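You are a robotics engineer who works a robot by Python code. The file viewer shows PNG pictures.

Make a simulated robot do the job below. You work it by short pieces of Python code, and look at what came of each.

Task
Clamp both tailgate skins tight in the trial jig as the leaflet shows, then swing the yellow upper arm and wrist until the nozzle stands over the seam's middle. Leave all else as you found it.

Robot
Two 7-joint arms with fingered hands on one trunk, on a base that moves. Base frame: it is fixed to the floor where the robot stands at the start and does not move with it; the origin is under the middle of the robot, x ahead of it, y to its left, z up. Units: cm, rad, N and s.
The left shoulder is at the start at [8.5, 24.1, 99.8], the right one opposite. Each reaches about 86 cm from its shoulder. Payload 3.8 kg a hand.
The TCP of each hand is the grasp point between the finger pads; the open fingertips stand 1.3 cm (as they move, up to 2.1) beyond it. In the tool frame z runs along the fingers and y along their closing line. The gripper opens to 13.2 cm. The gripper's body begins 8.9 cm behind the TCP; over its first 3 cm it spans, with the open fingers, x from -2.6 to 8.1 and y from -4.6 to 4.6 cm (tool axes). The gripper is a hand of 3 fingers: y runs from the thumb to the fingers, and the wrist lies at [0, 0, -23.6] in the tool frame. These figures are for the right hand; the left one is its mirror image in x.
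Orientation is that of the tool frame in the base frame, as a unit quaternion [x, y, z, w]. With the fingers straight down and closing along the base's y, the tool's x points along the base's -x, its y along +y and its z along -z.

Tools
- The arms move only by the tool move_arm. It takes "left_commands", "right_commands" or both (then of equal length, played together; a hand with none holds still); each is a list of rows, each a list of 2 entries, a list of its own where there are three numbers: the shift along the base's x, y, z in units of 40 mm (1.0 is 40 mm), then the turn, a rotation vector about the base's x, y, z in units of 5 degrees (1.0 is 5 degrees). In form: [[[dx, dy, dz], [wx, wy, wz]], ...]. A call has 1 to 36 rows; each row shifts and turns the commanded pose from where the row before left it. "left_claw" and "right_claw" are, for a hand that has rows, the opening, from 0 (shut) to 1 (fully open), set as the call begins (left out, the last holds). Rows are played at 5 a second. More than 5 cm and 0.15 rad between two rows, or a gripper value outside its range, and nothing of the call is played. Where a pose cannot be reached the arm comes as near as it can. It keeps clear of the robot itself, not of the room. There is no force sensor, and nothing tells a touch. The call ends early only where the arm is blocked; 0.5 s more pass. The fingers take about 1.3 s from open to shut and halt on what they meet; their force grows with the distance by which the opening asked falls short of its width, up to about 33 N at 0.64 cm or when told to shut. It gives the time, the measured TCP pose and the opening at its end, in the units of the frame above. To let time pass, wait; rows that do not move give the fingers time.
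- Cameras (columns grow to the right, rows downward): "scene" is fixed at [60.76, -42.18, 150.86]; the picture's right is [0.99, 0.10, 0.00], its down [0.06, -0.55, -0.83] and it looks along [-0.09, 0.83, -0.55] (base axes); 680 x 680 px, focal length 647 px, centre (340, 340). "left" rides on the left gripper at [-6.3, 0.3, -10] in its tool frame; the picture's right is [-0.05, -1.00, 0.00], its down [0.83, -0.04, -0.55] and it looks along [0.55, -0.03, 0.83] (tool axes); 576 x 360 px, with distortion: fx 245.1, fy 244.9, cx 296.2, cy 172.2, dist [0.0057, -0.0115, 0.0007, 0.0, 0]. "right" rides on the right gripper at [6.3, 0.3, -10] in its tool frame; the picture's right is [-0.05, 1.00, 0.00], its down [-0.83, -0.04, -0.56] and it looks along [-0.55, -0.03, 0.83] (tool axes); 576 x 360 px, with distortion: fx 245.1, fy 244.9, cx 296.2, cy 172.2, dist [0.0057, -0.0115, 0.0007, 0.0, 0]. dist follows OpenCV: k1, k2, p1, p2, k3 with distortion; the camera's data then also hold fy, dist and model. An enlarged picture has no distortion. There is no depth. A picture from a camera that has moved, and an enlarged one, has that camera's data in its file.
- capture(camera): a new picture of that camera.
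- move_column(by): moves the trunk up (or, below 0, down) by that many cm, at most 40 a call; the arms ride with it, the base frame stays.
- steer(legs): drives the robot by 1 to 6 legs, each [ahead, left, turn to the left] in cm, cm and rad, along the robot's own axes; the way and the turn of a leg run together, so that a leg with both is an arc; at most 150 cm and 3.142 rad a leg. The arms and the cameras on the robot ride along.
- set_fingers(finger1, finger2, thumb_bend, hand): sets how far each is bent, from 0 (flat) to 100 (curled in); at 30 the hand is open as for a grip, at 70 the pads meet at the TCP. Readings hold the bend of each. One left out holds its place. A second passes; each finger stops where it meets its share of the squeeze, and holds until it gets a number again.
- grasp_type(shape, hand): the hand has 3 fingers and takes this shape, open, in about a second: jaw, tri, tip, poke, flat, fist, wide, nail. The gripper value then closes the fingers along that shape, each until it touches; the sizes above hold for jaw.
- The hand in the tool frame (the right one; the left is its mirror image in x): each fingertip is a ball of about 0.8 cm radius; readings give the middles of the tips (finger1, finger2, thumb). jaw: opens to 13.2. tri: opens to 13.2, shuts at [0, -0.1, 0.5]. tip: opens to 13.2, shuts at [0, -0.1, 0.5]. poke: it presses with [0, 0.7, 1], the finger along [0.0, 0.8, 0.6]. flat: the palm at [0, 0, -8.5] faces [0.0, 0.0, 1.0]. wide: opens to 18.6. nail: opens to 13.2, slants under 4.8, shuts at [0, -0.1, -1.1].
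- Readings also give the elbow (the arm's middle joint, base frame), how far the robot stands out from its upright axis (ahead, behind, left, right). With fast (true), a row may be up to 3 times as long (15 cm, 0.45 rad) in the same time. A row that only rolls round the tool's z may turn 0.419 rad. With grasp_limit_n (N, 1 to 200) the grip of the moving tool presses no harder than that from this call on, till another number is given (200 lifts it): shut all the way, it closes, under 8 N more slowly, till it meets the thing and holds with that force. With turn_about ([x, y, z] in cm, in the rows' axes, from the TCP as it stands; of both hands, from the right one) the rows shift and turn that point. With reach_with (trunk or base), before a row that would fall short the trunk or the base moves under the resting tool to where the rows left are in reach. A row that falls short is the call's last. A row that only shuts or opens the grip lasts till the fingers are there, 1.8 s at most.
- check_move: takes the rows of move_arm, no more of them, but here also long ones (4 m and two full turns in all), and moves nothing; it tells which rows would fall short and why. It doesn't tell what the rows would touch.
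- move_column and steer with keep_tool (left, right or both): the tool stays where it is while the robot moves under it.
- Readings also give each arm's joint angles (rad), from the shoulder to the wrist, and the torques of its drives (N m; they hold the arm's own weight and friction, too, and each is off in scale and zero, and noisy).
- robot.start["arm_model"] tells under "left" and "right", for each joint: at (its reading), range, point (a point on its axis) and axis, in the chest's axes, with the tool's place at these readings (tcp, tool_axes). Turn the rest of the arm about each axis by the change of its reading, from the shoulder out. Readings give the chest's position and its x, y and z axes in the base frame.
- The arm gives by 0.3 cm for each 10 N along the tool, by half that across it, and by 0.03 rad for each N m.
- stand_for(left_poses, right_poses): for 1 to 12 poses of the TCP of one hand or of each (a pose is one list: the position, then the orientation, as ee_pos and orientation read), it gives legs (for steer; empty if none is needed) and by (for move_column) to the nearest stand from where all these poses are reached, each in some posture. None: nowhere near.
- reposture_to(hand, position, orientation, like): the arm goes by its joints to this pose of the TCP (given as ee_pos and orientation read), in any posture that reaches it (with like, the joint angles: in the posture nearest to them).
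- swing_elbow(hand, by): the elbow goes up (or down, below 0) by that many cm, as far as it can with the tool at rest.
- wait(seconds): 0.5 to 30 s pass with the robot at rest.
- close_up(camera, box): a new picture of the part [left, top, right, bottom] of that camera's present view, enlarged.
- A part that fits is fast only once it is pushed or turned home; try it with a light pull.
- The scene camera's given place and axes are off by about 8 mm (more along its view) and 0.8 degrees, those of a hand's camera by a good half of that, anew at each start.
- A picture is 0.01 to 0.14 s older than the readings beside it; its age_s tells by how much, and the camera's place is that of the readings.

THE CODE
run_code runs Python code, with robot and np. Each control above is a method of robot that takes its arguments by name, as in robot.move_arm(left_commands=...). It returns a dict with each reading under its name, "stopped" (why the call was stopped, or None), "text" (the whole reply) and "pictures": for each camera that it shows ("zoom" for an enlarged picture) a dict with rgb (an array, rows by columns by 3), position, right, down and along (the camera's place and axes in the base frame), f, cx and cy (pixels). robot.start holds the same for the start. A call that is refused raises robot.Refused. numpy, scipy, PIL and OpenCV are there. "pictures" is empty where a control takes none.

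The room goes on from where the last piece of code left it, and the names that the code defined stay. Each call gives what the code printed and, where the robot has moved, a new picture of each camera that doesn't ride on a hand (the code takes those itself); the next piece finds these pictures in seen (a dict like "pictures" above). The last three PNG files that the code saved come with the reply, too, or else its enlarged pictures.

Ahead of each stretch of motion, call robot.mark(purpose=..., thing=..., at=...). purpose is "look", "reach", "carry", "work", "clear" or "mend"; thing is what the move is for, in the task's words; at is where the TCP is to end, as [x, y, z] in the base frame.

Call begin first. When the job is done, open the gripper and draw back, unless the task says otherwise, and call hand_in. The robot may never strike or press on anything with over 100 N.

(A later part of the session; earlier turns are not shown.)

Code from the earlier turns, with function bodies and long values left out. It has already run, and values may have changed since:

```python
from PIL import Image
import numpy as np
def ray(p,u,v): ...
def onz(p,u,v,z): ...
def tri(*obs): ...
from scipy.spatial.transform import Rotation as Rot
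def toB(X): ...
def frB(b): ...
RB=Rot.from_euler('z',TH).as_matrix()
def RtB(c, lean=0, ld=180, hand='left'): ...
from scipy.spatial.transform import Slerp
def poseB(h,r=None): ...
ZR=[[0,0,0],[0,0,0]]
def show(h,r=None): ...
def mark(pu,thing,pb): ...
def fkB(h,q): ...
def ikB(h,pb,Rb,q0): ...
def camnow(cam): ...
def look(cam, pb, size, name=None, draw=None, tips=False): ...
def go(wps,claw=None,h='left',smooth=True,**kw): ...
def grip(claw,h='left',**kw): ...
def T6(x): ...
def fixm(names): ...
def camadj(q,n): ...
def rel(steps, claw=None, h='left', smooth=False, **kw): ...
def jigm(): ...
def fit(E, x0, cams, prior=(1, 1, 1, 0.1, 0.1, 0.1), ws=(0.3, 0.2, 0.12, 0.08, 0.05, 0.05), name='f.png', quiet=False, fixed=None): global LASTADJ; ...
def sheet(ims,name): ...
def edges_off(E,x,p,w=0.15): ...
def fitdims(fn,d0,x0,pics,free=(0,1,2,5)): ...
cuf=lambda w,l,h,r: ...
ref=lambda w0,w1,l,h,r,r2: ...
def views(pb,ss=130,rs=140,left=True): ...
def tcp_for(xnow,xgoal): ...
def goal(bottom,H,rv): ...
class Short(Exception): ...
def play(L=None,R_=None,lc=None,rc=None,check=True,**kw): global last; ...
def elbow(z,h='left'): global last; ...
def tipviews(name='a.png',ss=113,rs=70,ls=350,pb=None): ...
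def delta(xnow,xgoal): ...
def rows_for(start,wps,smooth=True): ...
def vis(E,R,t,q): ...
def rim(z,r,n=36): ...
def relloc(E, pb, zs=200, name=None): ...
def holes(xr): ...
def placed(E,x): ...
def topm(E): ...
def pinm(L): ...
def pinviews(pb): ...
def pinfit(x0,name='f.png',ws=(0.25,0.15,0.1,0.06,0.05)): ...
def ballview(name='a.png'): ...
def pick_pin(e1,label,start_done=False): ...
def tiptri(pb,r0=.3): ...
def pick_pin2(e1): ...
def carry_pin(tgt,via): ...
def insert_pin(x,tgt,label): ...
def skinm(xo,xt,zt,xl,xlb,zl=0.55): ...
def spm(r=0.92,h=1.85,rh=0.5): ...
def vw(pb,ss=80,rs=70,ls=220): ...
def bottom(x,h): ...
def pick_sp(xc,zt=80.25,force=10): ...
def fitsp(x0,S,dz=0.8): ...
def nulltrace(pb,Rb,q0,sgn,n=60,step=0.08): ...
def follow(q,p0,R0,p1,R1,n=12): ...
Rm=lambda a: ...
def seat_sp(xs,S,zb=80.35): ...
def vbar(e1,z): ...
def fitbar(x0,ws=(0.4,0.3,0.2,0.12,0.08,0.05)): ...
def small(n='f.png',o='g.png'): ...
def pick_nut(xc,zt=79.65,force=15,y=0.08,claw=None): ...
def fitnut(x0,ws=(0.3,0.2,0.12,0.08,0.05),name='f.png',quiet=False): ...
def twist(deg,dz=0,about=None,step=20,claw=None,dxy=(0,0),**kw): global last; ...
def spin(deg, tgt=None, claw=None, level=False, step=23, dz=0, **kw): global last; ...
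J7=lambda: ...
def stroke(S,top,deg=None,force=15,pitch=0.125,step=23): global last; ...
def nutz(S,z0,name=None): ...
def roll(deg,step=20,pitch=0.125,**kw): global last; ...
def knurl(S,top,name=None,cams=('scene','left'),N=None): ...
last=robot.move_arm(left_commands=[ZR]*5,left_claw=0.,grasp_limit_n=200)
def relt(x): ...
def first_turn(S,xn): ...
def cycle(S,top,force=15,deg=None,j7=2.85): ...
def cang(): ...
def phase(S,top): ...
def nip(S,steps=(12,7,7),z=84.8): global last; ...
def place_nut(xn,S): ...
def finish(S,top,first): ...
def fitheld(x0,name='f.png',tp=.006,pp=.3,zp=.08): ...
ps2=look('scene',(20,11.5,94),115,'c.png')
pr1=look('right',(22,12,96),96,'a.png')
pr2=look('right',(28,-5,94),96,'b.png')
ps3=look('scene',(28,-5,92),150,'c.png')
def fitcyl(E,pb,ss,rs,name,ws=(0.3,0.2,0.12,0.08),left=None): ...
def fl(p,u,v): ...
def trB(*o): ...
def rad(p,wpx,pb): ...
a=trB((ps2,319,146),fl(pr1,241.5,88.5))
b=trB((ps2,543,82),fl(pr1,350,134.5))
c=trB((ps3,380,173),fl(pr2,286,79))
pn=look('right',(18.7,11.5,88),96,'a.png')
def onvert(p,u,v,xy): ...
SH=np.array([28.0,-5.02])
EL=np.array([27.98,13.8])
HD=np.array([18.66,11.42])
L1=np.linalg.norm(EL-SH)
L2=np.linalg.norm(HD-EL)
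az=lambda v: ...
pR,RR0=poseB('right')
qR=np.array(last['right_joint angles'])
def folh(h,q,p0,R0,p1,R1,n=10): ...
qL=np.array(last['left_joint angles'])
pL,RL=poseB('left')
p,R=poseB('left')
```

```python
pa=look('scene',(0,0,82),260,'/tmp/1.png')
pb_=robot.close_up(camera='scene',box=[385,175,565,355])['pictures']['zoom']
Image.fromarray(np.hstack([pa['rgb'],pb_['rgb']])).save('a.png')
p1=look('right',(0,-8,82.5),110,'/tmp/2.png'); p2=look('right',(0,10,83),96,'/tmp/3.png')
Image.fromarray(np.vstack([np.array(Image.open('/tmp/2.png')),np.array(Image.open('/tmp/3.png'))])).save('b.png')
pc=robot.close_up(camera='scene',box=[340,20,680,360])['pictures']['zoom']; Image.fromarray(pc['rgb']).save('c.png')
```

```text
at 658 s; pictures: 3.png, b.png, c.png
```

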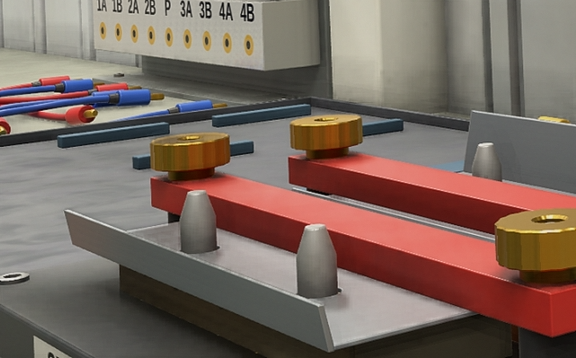

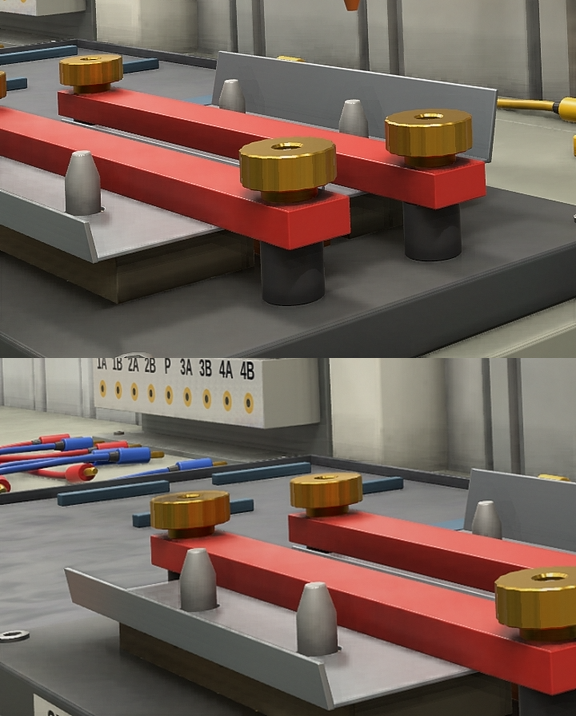

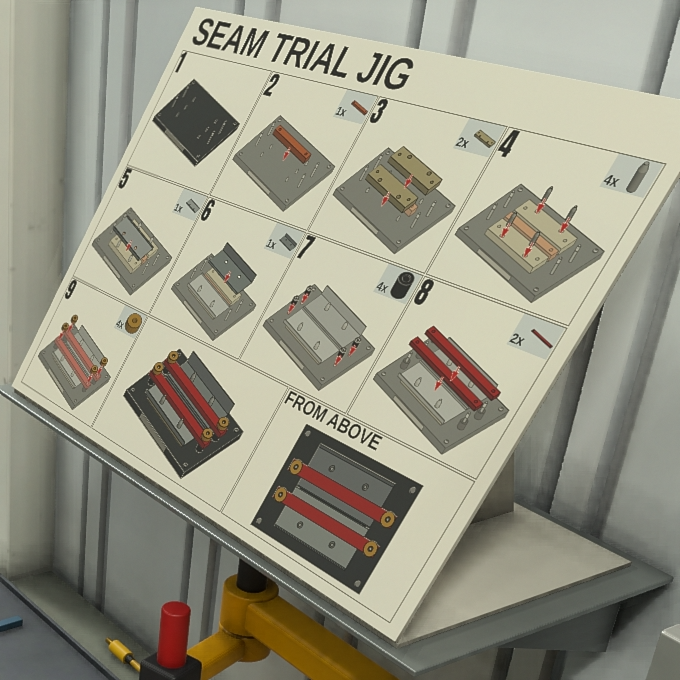

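```python
LD=208; Rg=RtB(LD,56,LD,'right'); zg=Rg[:,2]
G=np.array([HD[0],HD[1],98.6])-0.45*np.array([zg[0],zg[1],0])
pre=G-6.5*zg; print(G,pre)
mark('reach','red grip of the yellow arm',G)
go([((-11,-20,99),RtB(222,56,222,'right'),4.0),((4,3,103),RtB(211,56,211,'right'),4.0),(pre,Rg,2.8)],claw=7/13.2,h='right')
print(last['right_joint torques'],last['right_fingertips'])
pcam=camnow('right'); Image.fromarray(np.ascontiguousarray(pcam['rgb'][::-1,::-1])).save('a.png')
look('scene',(14,9,100),260,'b.png');
```

```text
[18.33 11.24 98.6 ] [ 13.57   8.71 102.23]
right t 662.0 B [ 13.68   8.75 102.25] c -151.67 z [41.76 22.51] open 7.05 q [ 1.7   0.15 -0.81  1.55  0.61 -1.26 -0.93] elb [-16.28 -24.17 102.53] 
[12.57, 1.06, 6.5, 3.23, -0.65, 0.69, 0.01] [[1.25, 4.31, 0.52], [-1.25, 4.42, 0.47], [-0.05, -4.43, 0.37]]
at 662 s; pictures: scene, a.png, b.png
```

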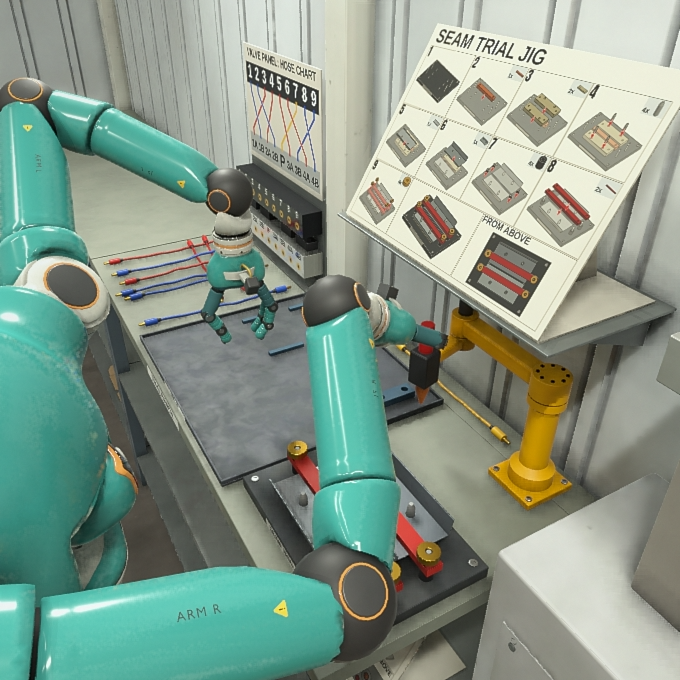

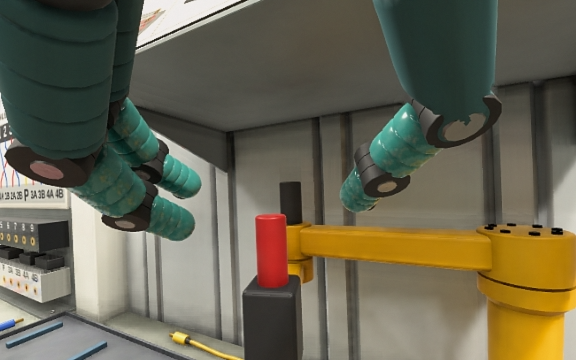

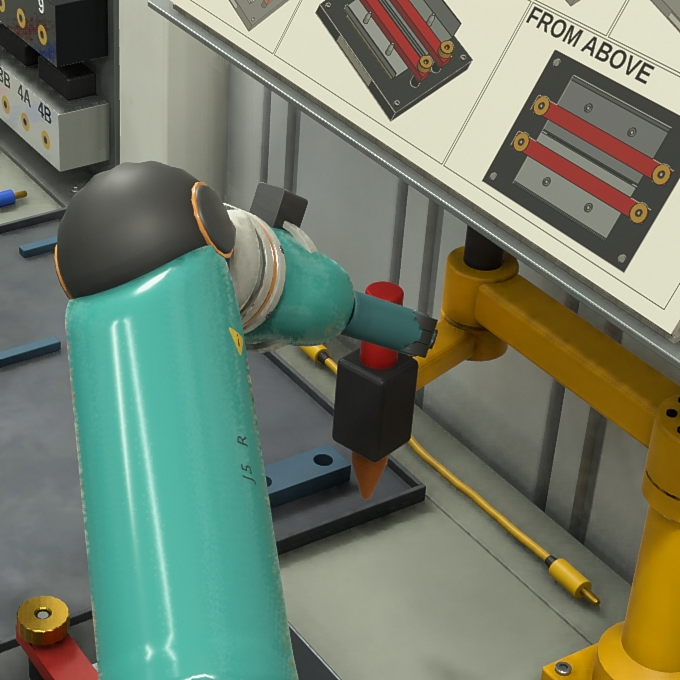

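```python
p,R=poseB('right'); print('cam',toB(pcam['position']))
pts=[p+R@np.array(v) for v in ((6.3,0.3,-10),(-6.3,0.3,-10),(0,0,-23.6),(0,0,-10),(0,0,-14))]
print(np.round(pts,1))
pz=look('scene',(5,4,108),130,'a.png',draw=pts)
pr3=look('right',(22,11,98),200,'b.png')
pr4=look('right',(28,-5,98),200,'c.png')
```

```text
cam [  3.42   3.23 102.38]
[[  3.1   3.4 102.6]
 [  9.4   6.8 113.1]
 [ -3.5  -0.5 115.5]
 [  6.4   4.8 107.9]
 [  3.5   3.3 110.1]]
at 662 s; pictures: a.png, b.png, c.png
```

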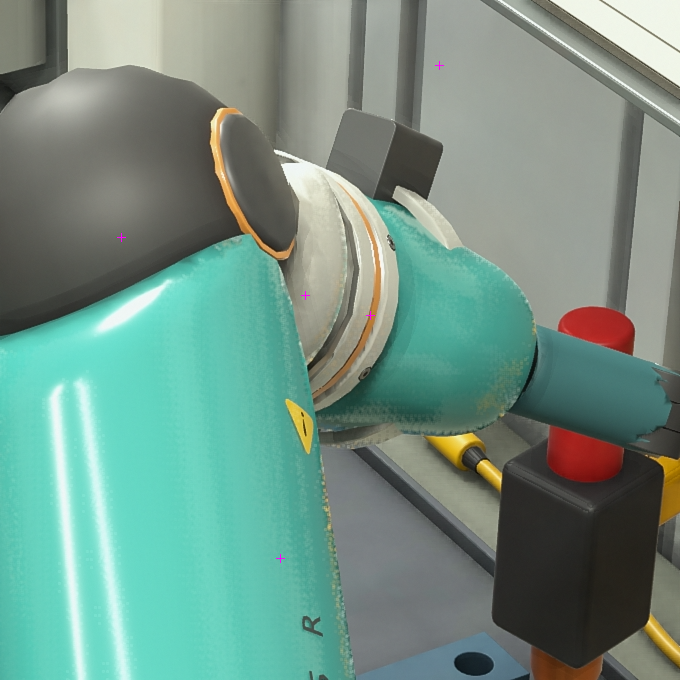

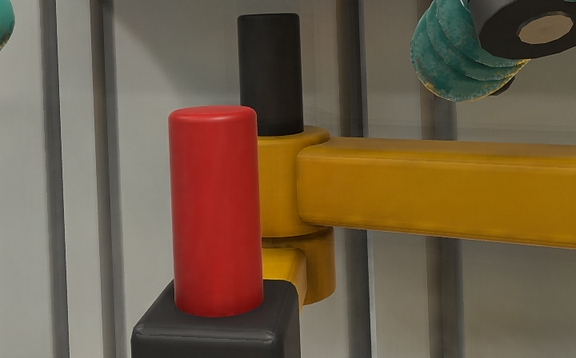

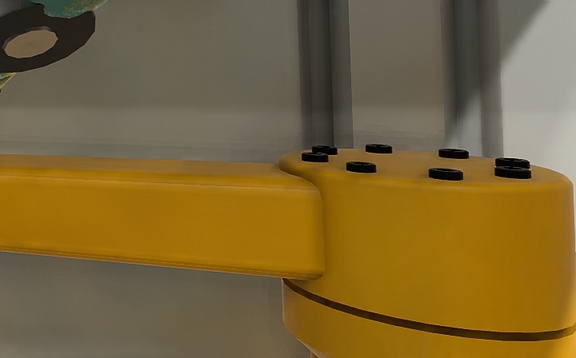

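```python
a=trB((ps2,319,146),fl(pr1,241.5,88.5),fl(pr3,212.5,113)); print('red top',a, 'r',rad(pr3,89,a[0]))
b=trB((ps2,543,82),fl(pr1,350,134.5),fl(pr3,272,131.5)); print('elbow top',b)
k=trB(fl(pr1,346,53),fl(pr3,268.5,15)); print('knob top',k)
c=trB((ps3,380,173),fl(pr2,286,79),fl(pr4,414,166)); print('shoulder top',c)
print(np.linalg.norm((a[0]-b[0])[:2]),np.linalg.norm((c[0]-b[0])[:2]),np.linalg.norm(c[0][:2]))
print(trB((ps2,319,146),fl(pr3,212.5,113)),trB((ps2,543,82),fl(pr3,272,131.5)),trB((ps3,380,173),fl(pr4,414,166)))
```

```text
red top (array([ 18.71,  11.52, 100.34]), [0.04, 0.09, 0.06]) r 1.1112695609598937
elbow top (array([28.11, 14.01, 98.34]), [0.09, 0.13, 0.11])
knob top (array([ 28.35,  14.18, 102.9 ]), [0.05, 0.05])
shoulder top (array([28.01, -5.04, 98.39]), [0.05, 0.05, 0.09])
9.72420176672615 19.050262465383515 28.459826071148083
(array([ 18.71,  11.56, 100.3 ]), [0.01, 0.01]) (array([28.04, 14.04, 98.32]), [0.08, 0.08]) (array([28.02, -5.03, 98.35]), [0.07, 0.07])
at 662 s; pictures: none, as the robot has not moved
```

```python
SH=np.array([28.0,-5.02]); EL=np.array([28.03,14.0]); HD=np.array([18.71,11.53])
L1=np.linalg.norm(EL-SH); L2=np.linalg.norm(HD-EL)
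G=np.array([HD[0],HD[1],98.6])-0.45*np.array([zg[0],zg[1],0])-0.05*Rg[:,1]
mark('reach','red grip of the yellow arm',G)
go([(G-1.5*zg,Rg,2.0),(G,Rg,1.0)],h='right')
look('right',(HD[0],HD[1],98.5),360,'a.png');
p,R=poseB('right'); print('err',p-G, R.T@(np.array([HD[0],HD[1],98.35])-p))
```

```text
right t 663.9 B [18.18 11.54 98.79] c -152.35 z [41.97 22.06] open 7.05 q [ 1.73  0.04 -0.85  1.27  0.58 -1.09 -0.99] elb [-16.04 -20.2  103.12] 
err [-0.23  0.23  0.19] [ 0.1  -0.26  0.63]
at 664 s; pictures: scene, a.png
```

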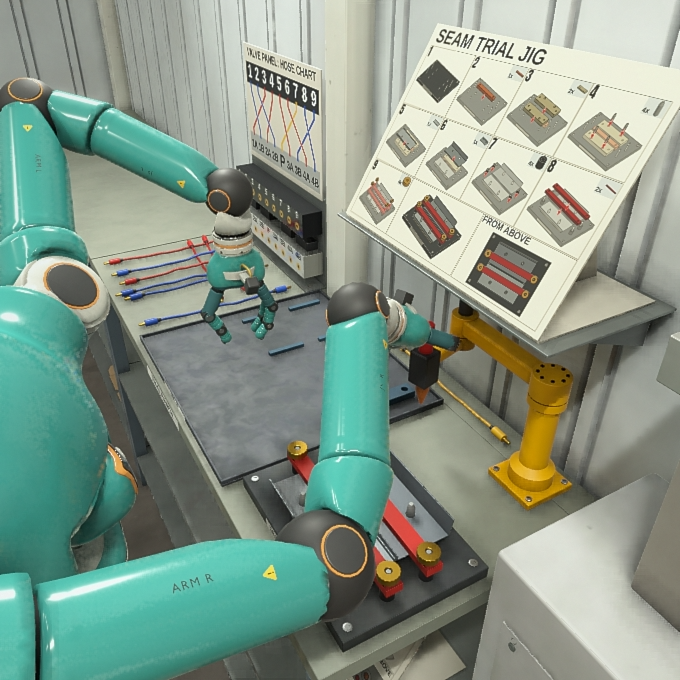

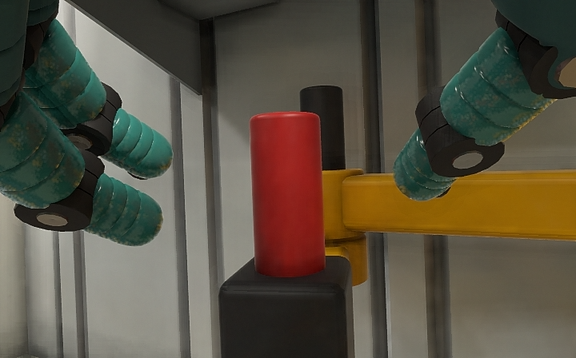

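```python
d=G-p
rows=[[[float(x) for x in RB@d/4],[0.,0.,0.]]]+[ZR]*5
last=robot.move_arm(right_commands=rows,right_claw=0.,grasp_limit_n=200); show('right')
print(last['right_fingertips'],last['right_joint torques'])
TQ0=np.array(last['right_joint torques']); P0,R0_=poseB('right')
look('right',(HD[0],HD[1],98.5),300,'a.png');
```

```text
right t 665.5 B [18.45 11.23 98.47] c -152.35 z [41.97 22.06] open 2.51 q [ 1.72  0.04 -0.85  1.26  0.58 -1.08 -1.  ] elb [-15.94 -20.25 102.94] 
[[1.21, 2.16, 0.66], [-1.19, 2.21, 0.63], [-0.01, -2.21, 0.55]] [13.22, 0.96, 6.16, 3.47, -0.5, 0.76, -0.06]
at 666 s; pictures: scene, a.png
```

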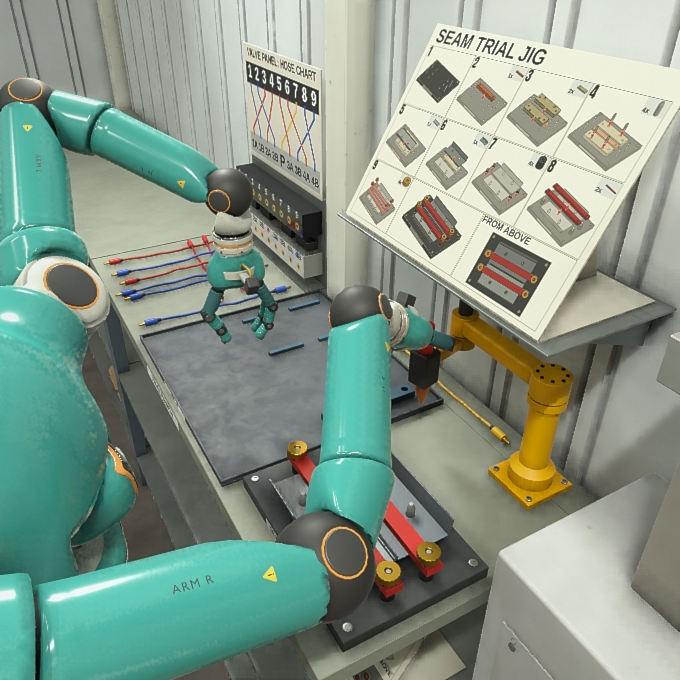

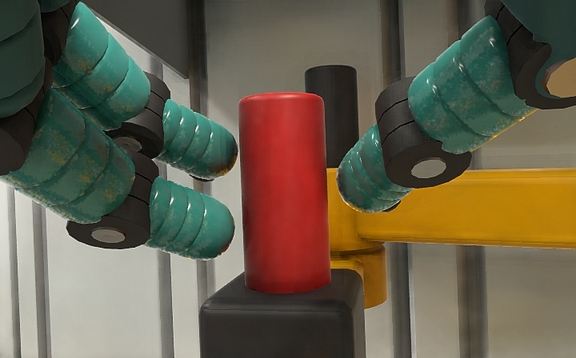

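```python
r=robot.capture(camera='right'); print({k:r[k] for k in r if k.startswith('right_')})
look('right',(HD[0],HD[1],98.5),300,'a.png');
```

```text
{}
at 666 s; pictures: a.png
```

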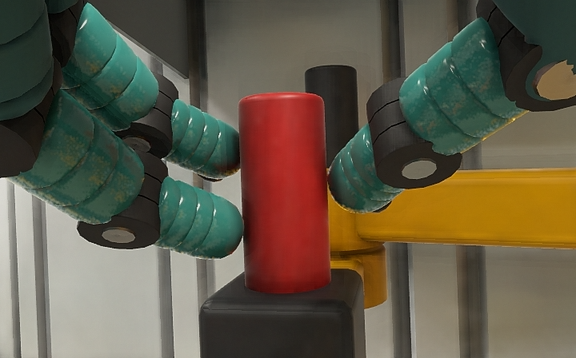

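```python
uv=lambda a: np.array([np.cos(np.radians(a)),np.sin(np.radians(a))])
def ik2(T):
    d=np.linalg.norm(T-SH); a=az(T-SH)
    c1=np.clip((d*d+L1*L1-L2*L2)/(2*d*L1),-1,1); t1=a-np.degrees(np.arccos(c1)); e=SH+L1*uv(t1); return t1,az(T-e)
T10,PH0=az(EL-SH),az(HD-EL); T11,PH1=ik2(np.zeros(2)); print(T10,PH0,T11,PH1)
OFF=np.r_[P0[:2]-HD,0]
def swing(s):
    t1=T10+(T11-T10)*s; ph=PH0+(PH1-PH0)*s; H=SH+L1*uv(t1)+L2*uv(ph); Rz=Rot.from_euler('z',ph-PH0,degrees=True).as_matrix()
    return np.r_[H,P0[2]]+Rz@OFF, Rz@R0_, H
def swrows(ss):
    rows=[]
    for a,b in zip(ss[:-1],ss[1:]):
        pa,Ra,_=swing(a); pb,Rb,_=swing(b)
        rows.append([[float(x) for x in RB@(pb-pa)/4],[float(x) for x in RB@Rot.from_matrix(Rb@Ra.T).as_rotvec()/np.radians(5)]])
    return rows
print(robot.check_move(right_commands=swrows(np.linspace(0,1,21)))['text'][:400])
mark('work','yellow upper arm and wrist, swing the nozzle over the seam',swing(1)[0])
play(None,swrows([0,0.012,0.035,0.06]))
print('want',swing(0.06)[0],'tq',np.array(last['right_joint torques'])-TQ0,last['right_fingertips'])
look('right',(*swing(0.06)[2],98.5),300,'a.png',draw=[(*swing(0.06)[2],100.35)]);
```

```text
89.90962818296686 194.84337589729745 164.84291183194196 179.72127472691992
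every row is in reach
right fingertips at the last pose, as now bent (base frame): [[56.6, 21.5, 97.2], [57.6, 22.5, 99.2], [59.8, 19.4, 98.2]]
right t 666.7 B [17.12 11.39 98.52] c -152.95 z [42.18 21.53] open 1.51 q [ 1.7   0.05 -0.86  1.33  0.55 -1.13 -0.95] elb [-16.11 -20.92 101.98] 
want [16.92 11.33 98.47] tq [-0.42 -1.2  -0.5   1.18  0.49  0.   -0.03] [[1.25, 1.6, 0.54], [-1.26, 1.46, 0.53], [0.02, -1.48, 0.38]]
at 667 s; pictures: scene, a.png
```

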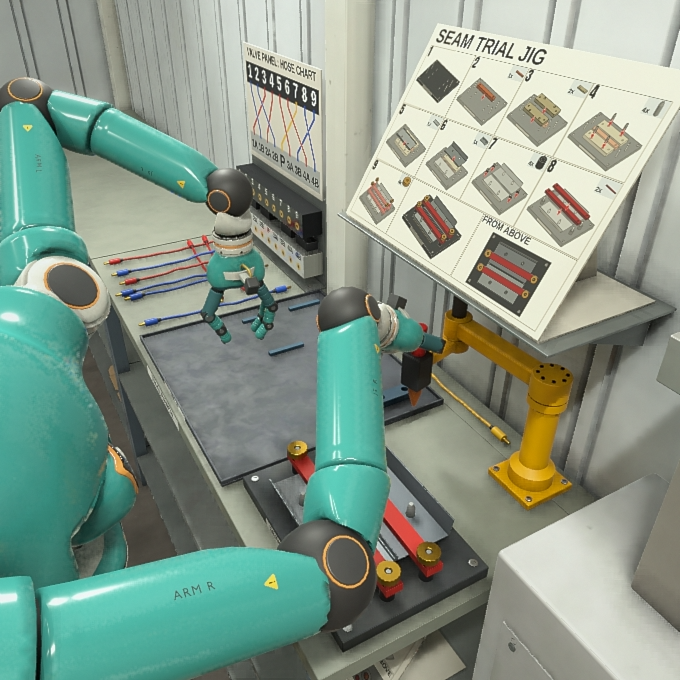

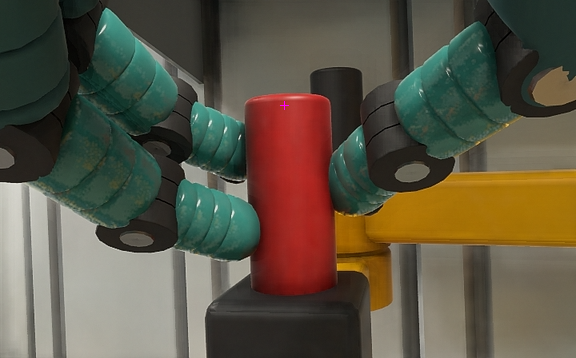

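```python
w=np.r_[0.4,0.75,np.ones(13),0.75,0.4]; ss=0.06+(0.88-0.06)*np.r_[0,np.cumsum(w)]/w.sum()
play(None,swrows(ss))
Hs=swing(0.88)[2]
print('want',swing(0.88)[0],Hs,'tq',last['right_joint torques'],last['right_fingertips'])
look('right',(*Hs,98.5),300,'a.png',draw=[(*Hs,100.35)]);
look('scene',(3,0,90),220,'b.png',draw=[(*Hs,85.56)]);
```

```text
right t 670.4 B [ 0.94  2.28 98.56] c -165.27 z [45.87 12.19] open 1.51 q [ 1.48  0.25 -0.9   2.16  0.34 -1.73 -0.58] elb [-19.68 -28.25  96.47] 
want [ 0.69  2.27 98.47] [1.01 2.5 ] tq [10.59, -0.86, 5.66, 4.68, 0.04, 0.46, -0.05] [[1.25, 1.6, 0.54], [-1.26, 1.46, 0.53], [0.02, -1.48, 0.38]]
at 670 s; pictures: scene, a.png, b.png
```

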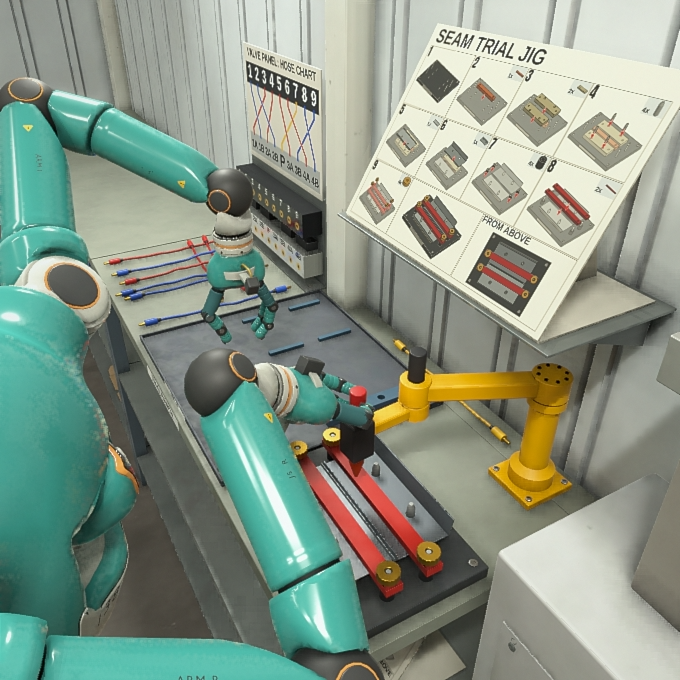

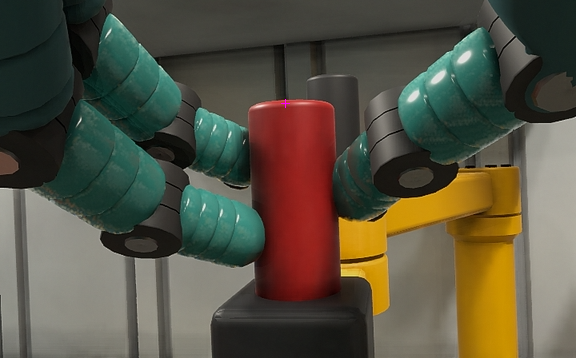

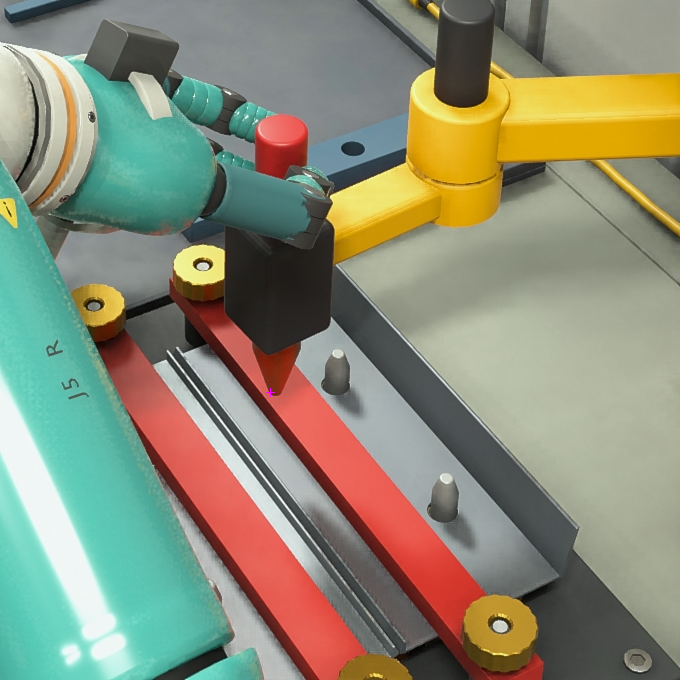

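```python
pA=look('scene',(0,0,82.5),190,'a.png',draw=[(0,0,82.47),(0,0,85.56)])
pB=look('scene',(Hs[0],Hs[1],92),113,'b.png')
pC=look('scene',(10,2,100),113,'c.png')
```

```text
at 670 s; pictures: a.png, b.png, c.png
```

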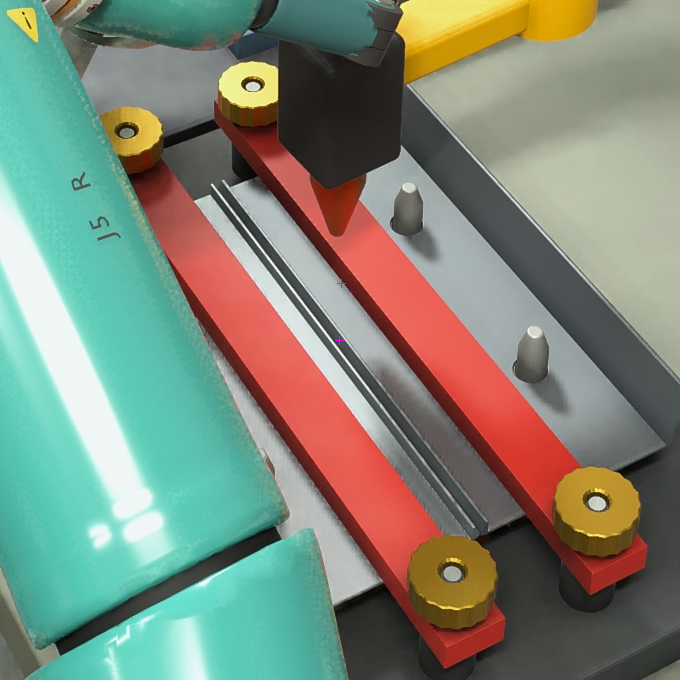

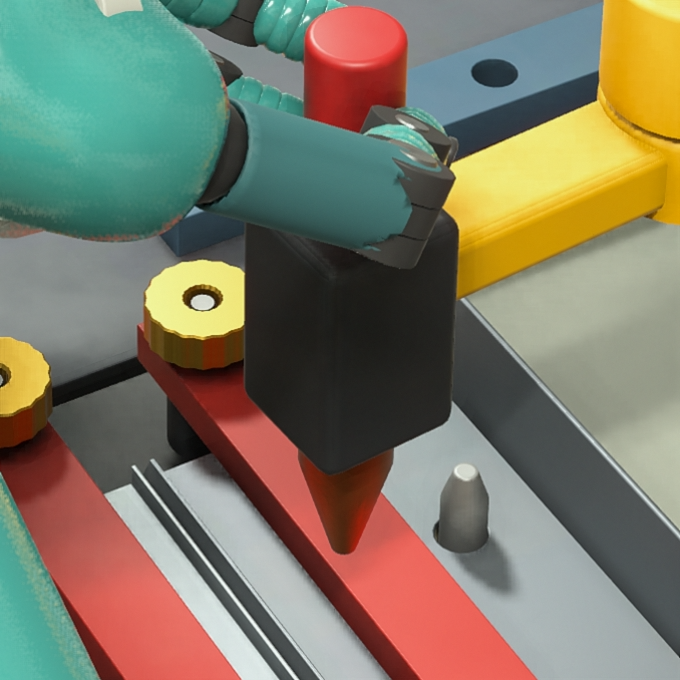

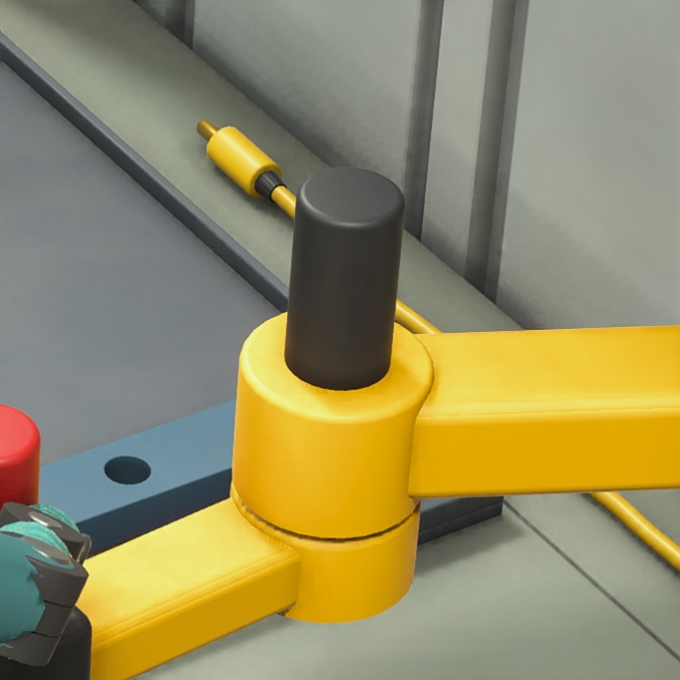

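```python
oz=lambda p,u,v,z: toB(onz(p,u,v,z)).round(2)
ends=[oz(pA,211.5,184,82.47),oz(pA,223,180.5,82.47),oz(pA,475,526,82.47),oz(pA,488,521,82.47)]; print('seam ends',ends,np.mean(ends,0))
print('tip',oz(pB,344,546,85.56),'red top',oz(pB,356,38,100.35),'elbow',oz(pC,338.5,357,98.35),oz(pC,350.5,196,102.9))
print('studs',[oz(pA,*q,84.4) for q in((127,131),(253,86),(452,573),(597,502))])
e=oz(pC,338.5,357,98.35)[:2]; h=oz(pB,356,38,100.35)[:2]; print(np.linalg.norm(e-SH),np.linalg.norm(h-e),az(e-SH),az(h-e))
```

```text
seam ends [array([-0.31, 10.08, 82.47]), array([ 0.21, 10.03, 82.47]), array([-0.23, -9.87, 82.47]), array([ 0.29, -9.91, 82.47])] [-0.01  0.08 82.47]
tip [ 1.25  2.45 85.56] red top [  1.24   2.46 100.35] elbow [11.04  3.38 98.35] [ 10.86   3.21 102.9 ]
studs [array([-2.85, 12.79, 84.4 ]), array([ 3.13, 12.72, 84.4 ]), array([ -2.92, -12.35,  84.4 ]), array([  3.13, -12.33,  84.4 ])]
18.926214624166136 9.843088946057533 153.65156699503302 185.3630694200467
at 670 s; pictures: none, as the robot has not moved
```

```python
ss=np.array([0.88,0.897,0.925,0.953,0.976,0.992,1.0]); rows=swrows(ss)
extra=np.array([-0.30,0.09,0])
for r_,f in zip(rows,np.diff(ss)/0.12):
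    r_[0]=[float(x) for x in np.array(r_[0])+RB@extra*f/4]
play(None,rows)
print('tq',last['right_joint torques'],last['right_fingertips'])
pB=look('scene',(0,0,92),113,'a.png',draw=[(0,0.05,85.56),(0,0.05,100.35),(0,0.05,82.47)])
look('right',(0,0,98.5),300,'b.png',draw=[(0,0.05,100.35)]);
```

```text
right t 671.9 B [-0.14 -0.16 98.49] c -167.75 z [46.27 10.27] open 1.5 q [ 1.46  0.29 -0.89  2.23  0.34 -1.78 -0.56] elb [-20.27 -29.67  96.01] 
tq [9.94, -1.39, 3.71, 4.96, 0.81, -0.08, 0.05] [[1.25, 1.6, 0.54], [-1.26, 1.46, 0.53], [0.02, -1.48, 0.38]]
at 672 s; pictures: scene, a.png, b.png
```

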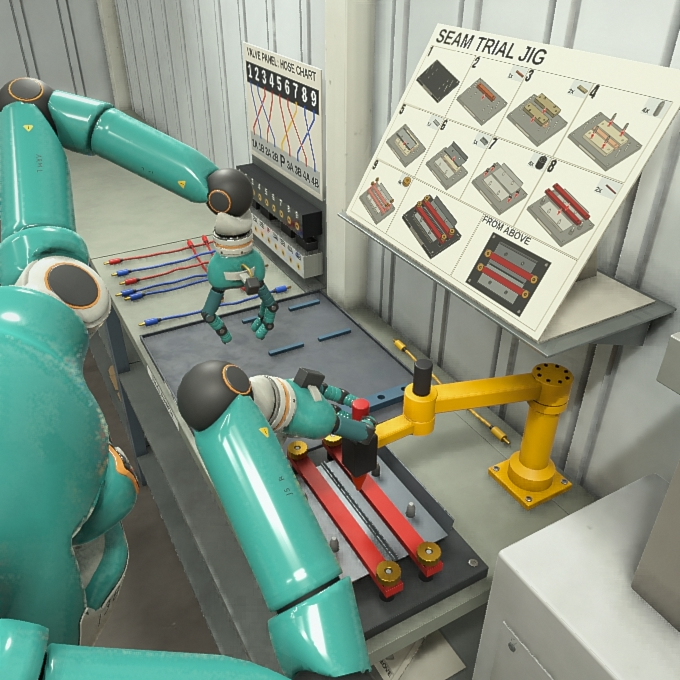

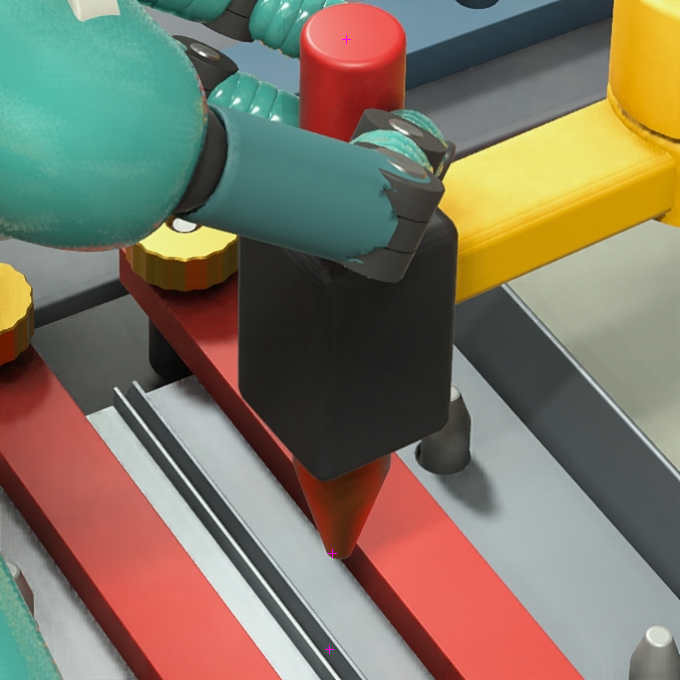

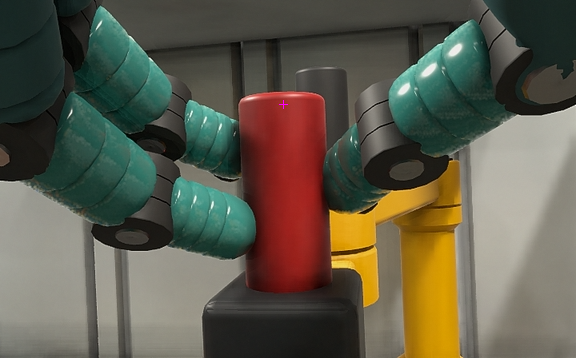

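```python
print('before',oz(pB,340,551,85.56),oz(pB,353,35.5,100.35))
rel([((-0.27,0.04,0),(0,0,-0.8),0.15)],h='right')
print('tq',last['right_joint torques'],last['right_fingertips'])
pB=look('scene',(0,0,92),113,'a.png',draw=[(0,0.05,85.56),(0,0.05,100.35),(0,0.05,82.47)])
```

```text
before [ 0.19  0.03 85.56] [  0.2    0.1  100.35]
right t 672.4 B [-0.29 -0.22 98.45] c -168.53 z [46.55  9.69] open 1.5 q [ 1.46  0.28 -0.9   2.24  0.33 -1.8  -0.55] elb [-19.98 -29.63  96.05] 
tq [8.1, -1.92, 2.25, 5.37, 1.67, -0.09, 0.06] [[1.25, 1.6, 0.54], [-1.26, 1.46, 0.53], [0.02, -1.48, 0.38]]
at 672 s; pictures: scene, a.png
```

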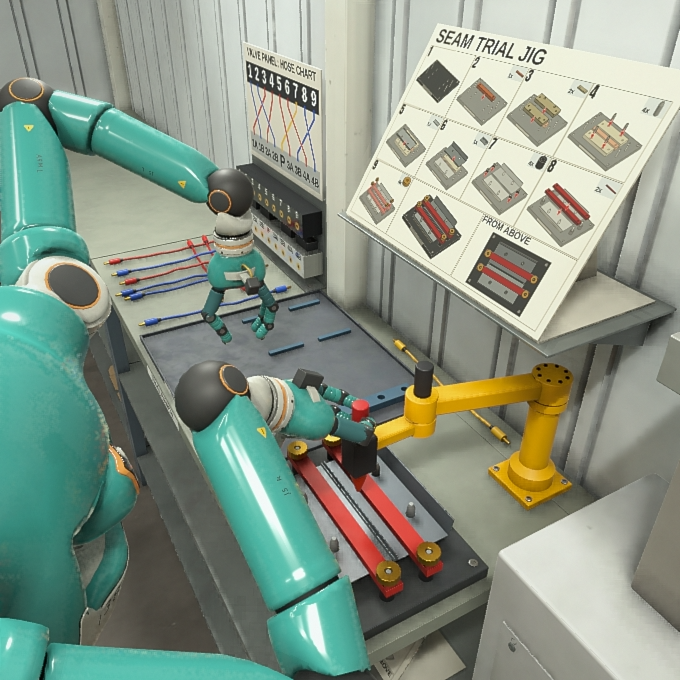

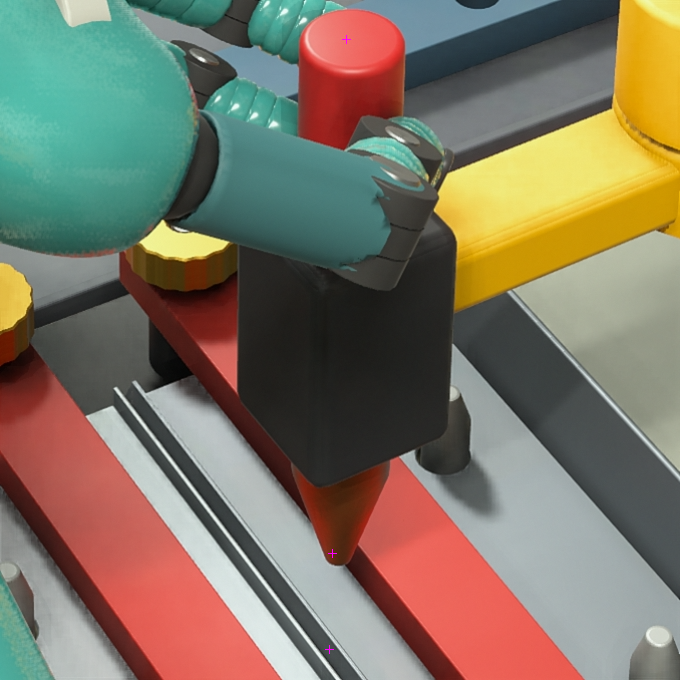

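```python
print('held',oz(pB,338,558,85.56),oz(pB,351.5,42,100.35))
PARK=np.array([-17,-34,96.])
mark('clear','red grip of the yellow arm',PARK)
play([ZR],[ZR],lc=1.0,rc=1.0)
pB=look('scene',(0,0,92),113,'a.png',draw=[(0,0.05,85.56),(0,0.05,100.35),(0,0.05,82.47)])
p,R=poseB('right'); q=np.array(last['right_joint angles'])
WP=[(p-3.5*R[:,2]+[0,0,0.5],RtB(194,56,194,'right'),1.8),((-5,-6,103),RtB(203,56,203,'right'),3.0),((-10,-20,101),RtB(220,56,220,'right'),4.0),(PARK,RtB(229,56,229,'right'),4.0)]
for w_ in WP:
    q,e=folh('right',q,p,R,np.array(w_[0],float),w_[1]); p,R=np.array(w_[0],float),w_[1]; print(p.round(1),q.round(2),round(e,3))
print(robot.check_move(right_commands=rows_for(poseB('right'),WP))['text'][:300])
```

```text
held [ 0.04 -0.13 85.56] [  0.06  -0.07 100.35]
left t 674.4 B [-2.88 32.85 93.91] c -94.95 z [ 0.35 -0.21] open 13.13 q [ 1.29  2.36 -1.07  2.35 -1.16  1.18 -2.47] elb [-25.44  50.57 127.53] 
right t 674.4 B [-0.97  0.03 98.52] c -168.32 z [46.45  9.91] open 13.14 q [ 1.45  0.28 -0.9   2.25  0.33 -1.81 -0.54] elb [-20.11 -29.58  95.87] 
[ -3.8  -0.6 101. ] [ 1.53  0.32 -0.87  2.35  0.44 -1.89 -0.48] 0.016
[ -5.  -6. 103.] [ 1.37  0.44 -0.58  2.47  0.66 -1.81 -0.76] 0.026
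[-10. -20. 101.] [ 0.95  0.31  0.25  2.47  1.18 -1.99 -1.6 ] 0.046
[-17. -34.  96.] [ 0.67  0.53  0.65  2.19  1.62 -1.99 -2.1 ] 0.001
right hand would fall short: row 8 (row 8: joint 4, 6 at its end (1 is at the shoulder); short by 2.5 cm and 0.052 rad; another posture of the arm reaches the last pose; with reach_with the robot looks for a place from which the rows are in reach)
right fingertips at the last pose, as now bent (base
at 674 s; pictures: scene, a.png
```

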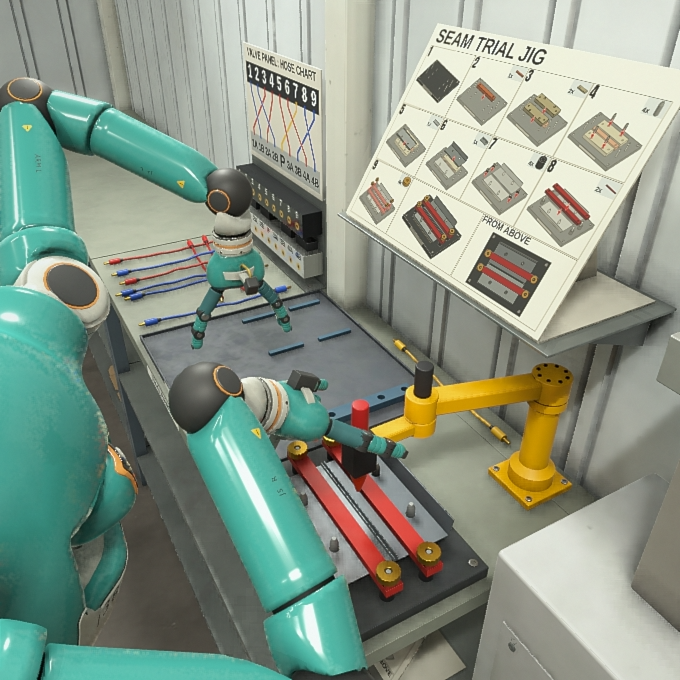

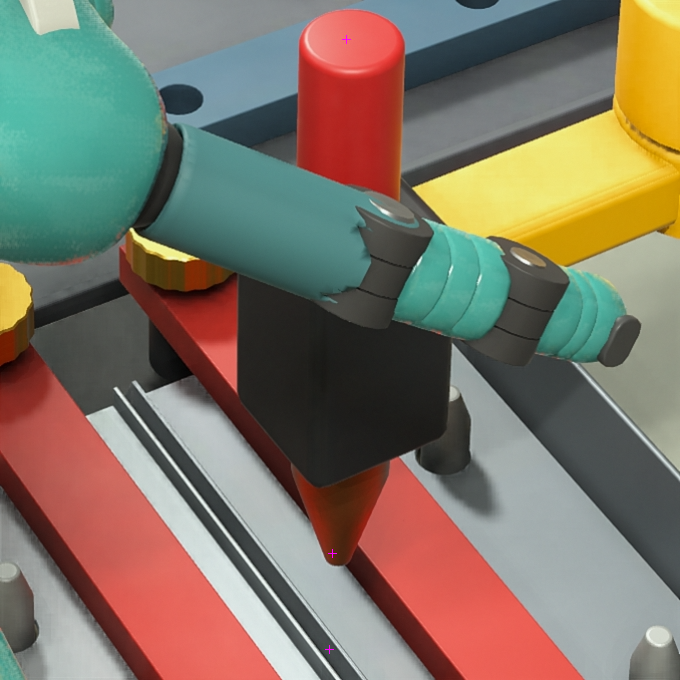

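```python
p,R=poseB('right'); hd=last['robot x, y, heading'][2]
dW=np.array([-18*np.cos(hd)-3*np.sin(hd),-18*np.sin(hd)+3*np.cos(hd),0])
mark('clear','red grip of the yellow arm',p+RB.T@dW)
last=robot.steer(legs=[[-18,3,0]]); print(last['stopped'],last['robot x, y, heading']); show('left'); show('right')
pB=look('scene',(0,0,92),113,'/tmp/1.png',draw=[(0,0.05,85.56),(0,0.05,100.35),(0,0.05,82.47)])
pA=look('scene',(3,0,86),280,'/tmp/2.png')
Image.fromarray(np.hstack([np.array(Image.open('/tmp/1.png')),pA['rgb']])).save('a.png')
pR=look('right',(0,0,85),300,'b.png',draw=[(0,0.05,85.56)])
```

```text
None [0.81, -2.51, 0.217]
left t 676.2 B [-17.86  42.25  93.92] c -94.95 z [ 0.15 -0.05] open 13.13 q [ 1.29  2.35 -1.06  2.35 -1.16  1.18 -2.46] elb [-40.01  59.63 127.7 ] 
right t 676.2 B [-15.81   9.43  98.58] c -168.27 z [46.39  9.84] open 13.14 q [ 1.46  0.28 -0.9   2.25  0.33 -1.81 -0.54] elb [-34.94 -20.24  95.98]
at 676 s; pictures: scene, 2.png, a.png, b.png
```

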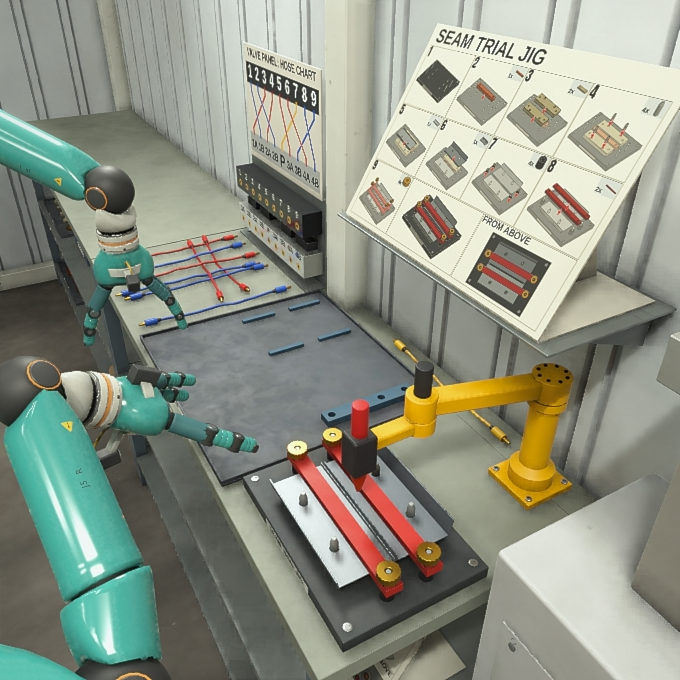

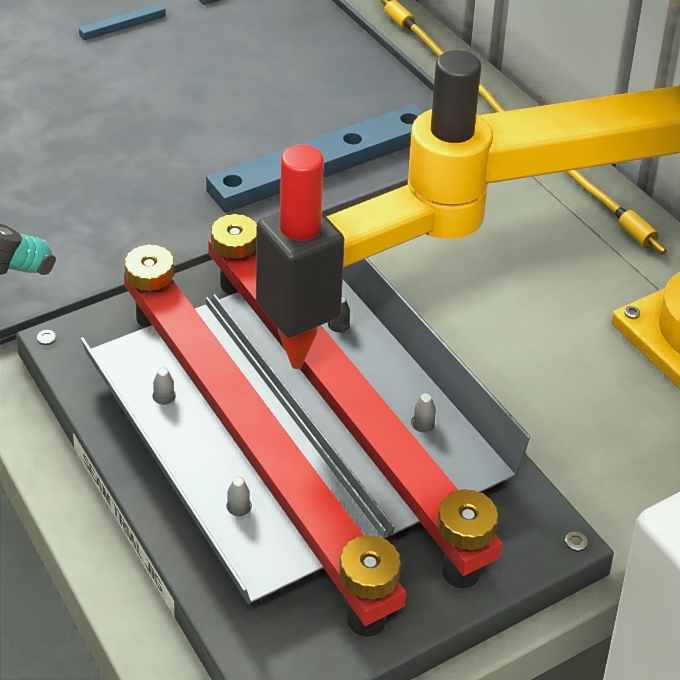

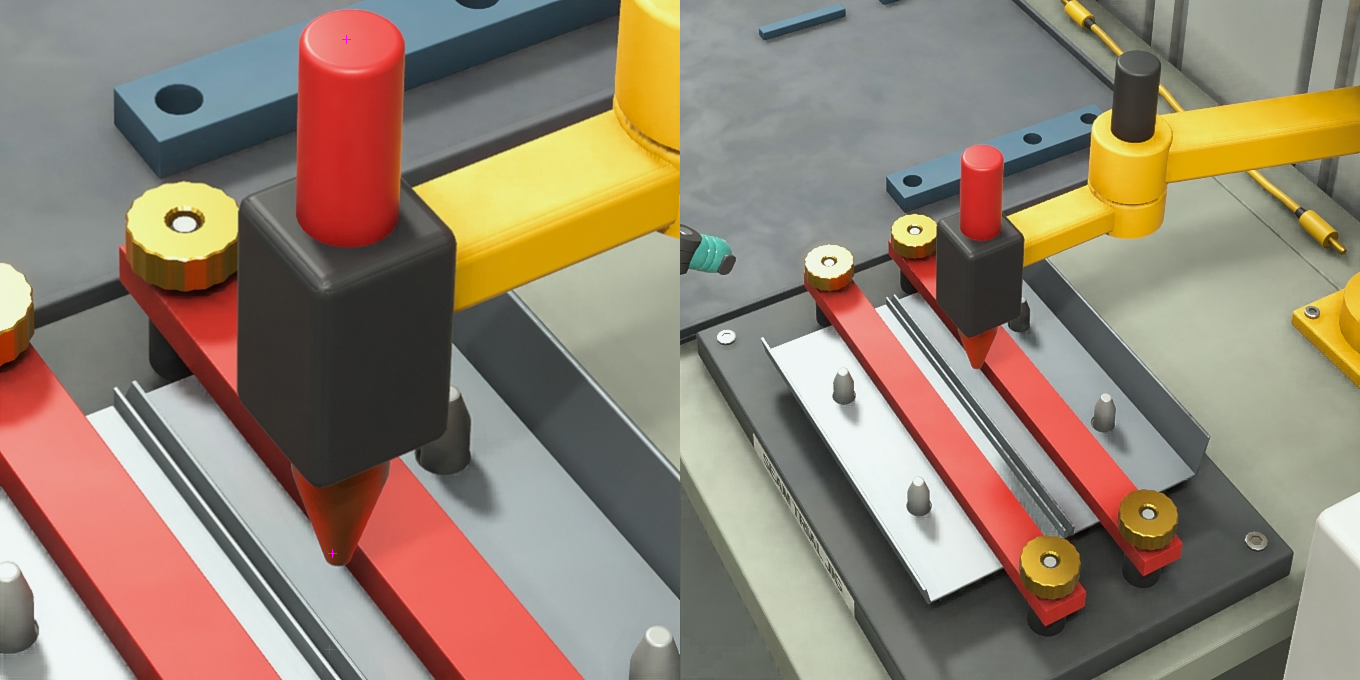

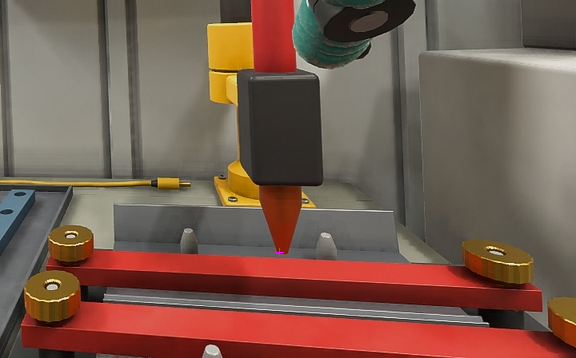

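```python
print('tip',trB((pB,338,558),fl(pR,281.5,251)))
s0=robot.start['pictures']['scene']['rgb']; s1=robot.capture(camera='scene')['pictures']['scene']['rgb']
Image.fromarray(np.hstack([s0,s1])).save('a.png')
```

```text
tip (array([ 0.08, -0.09, 85.57]), [0.05, 0.05])
at 676 s; pictures: a.png
```

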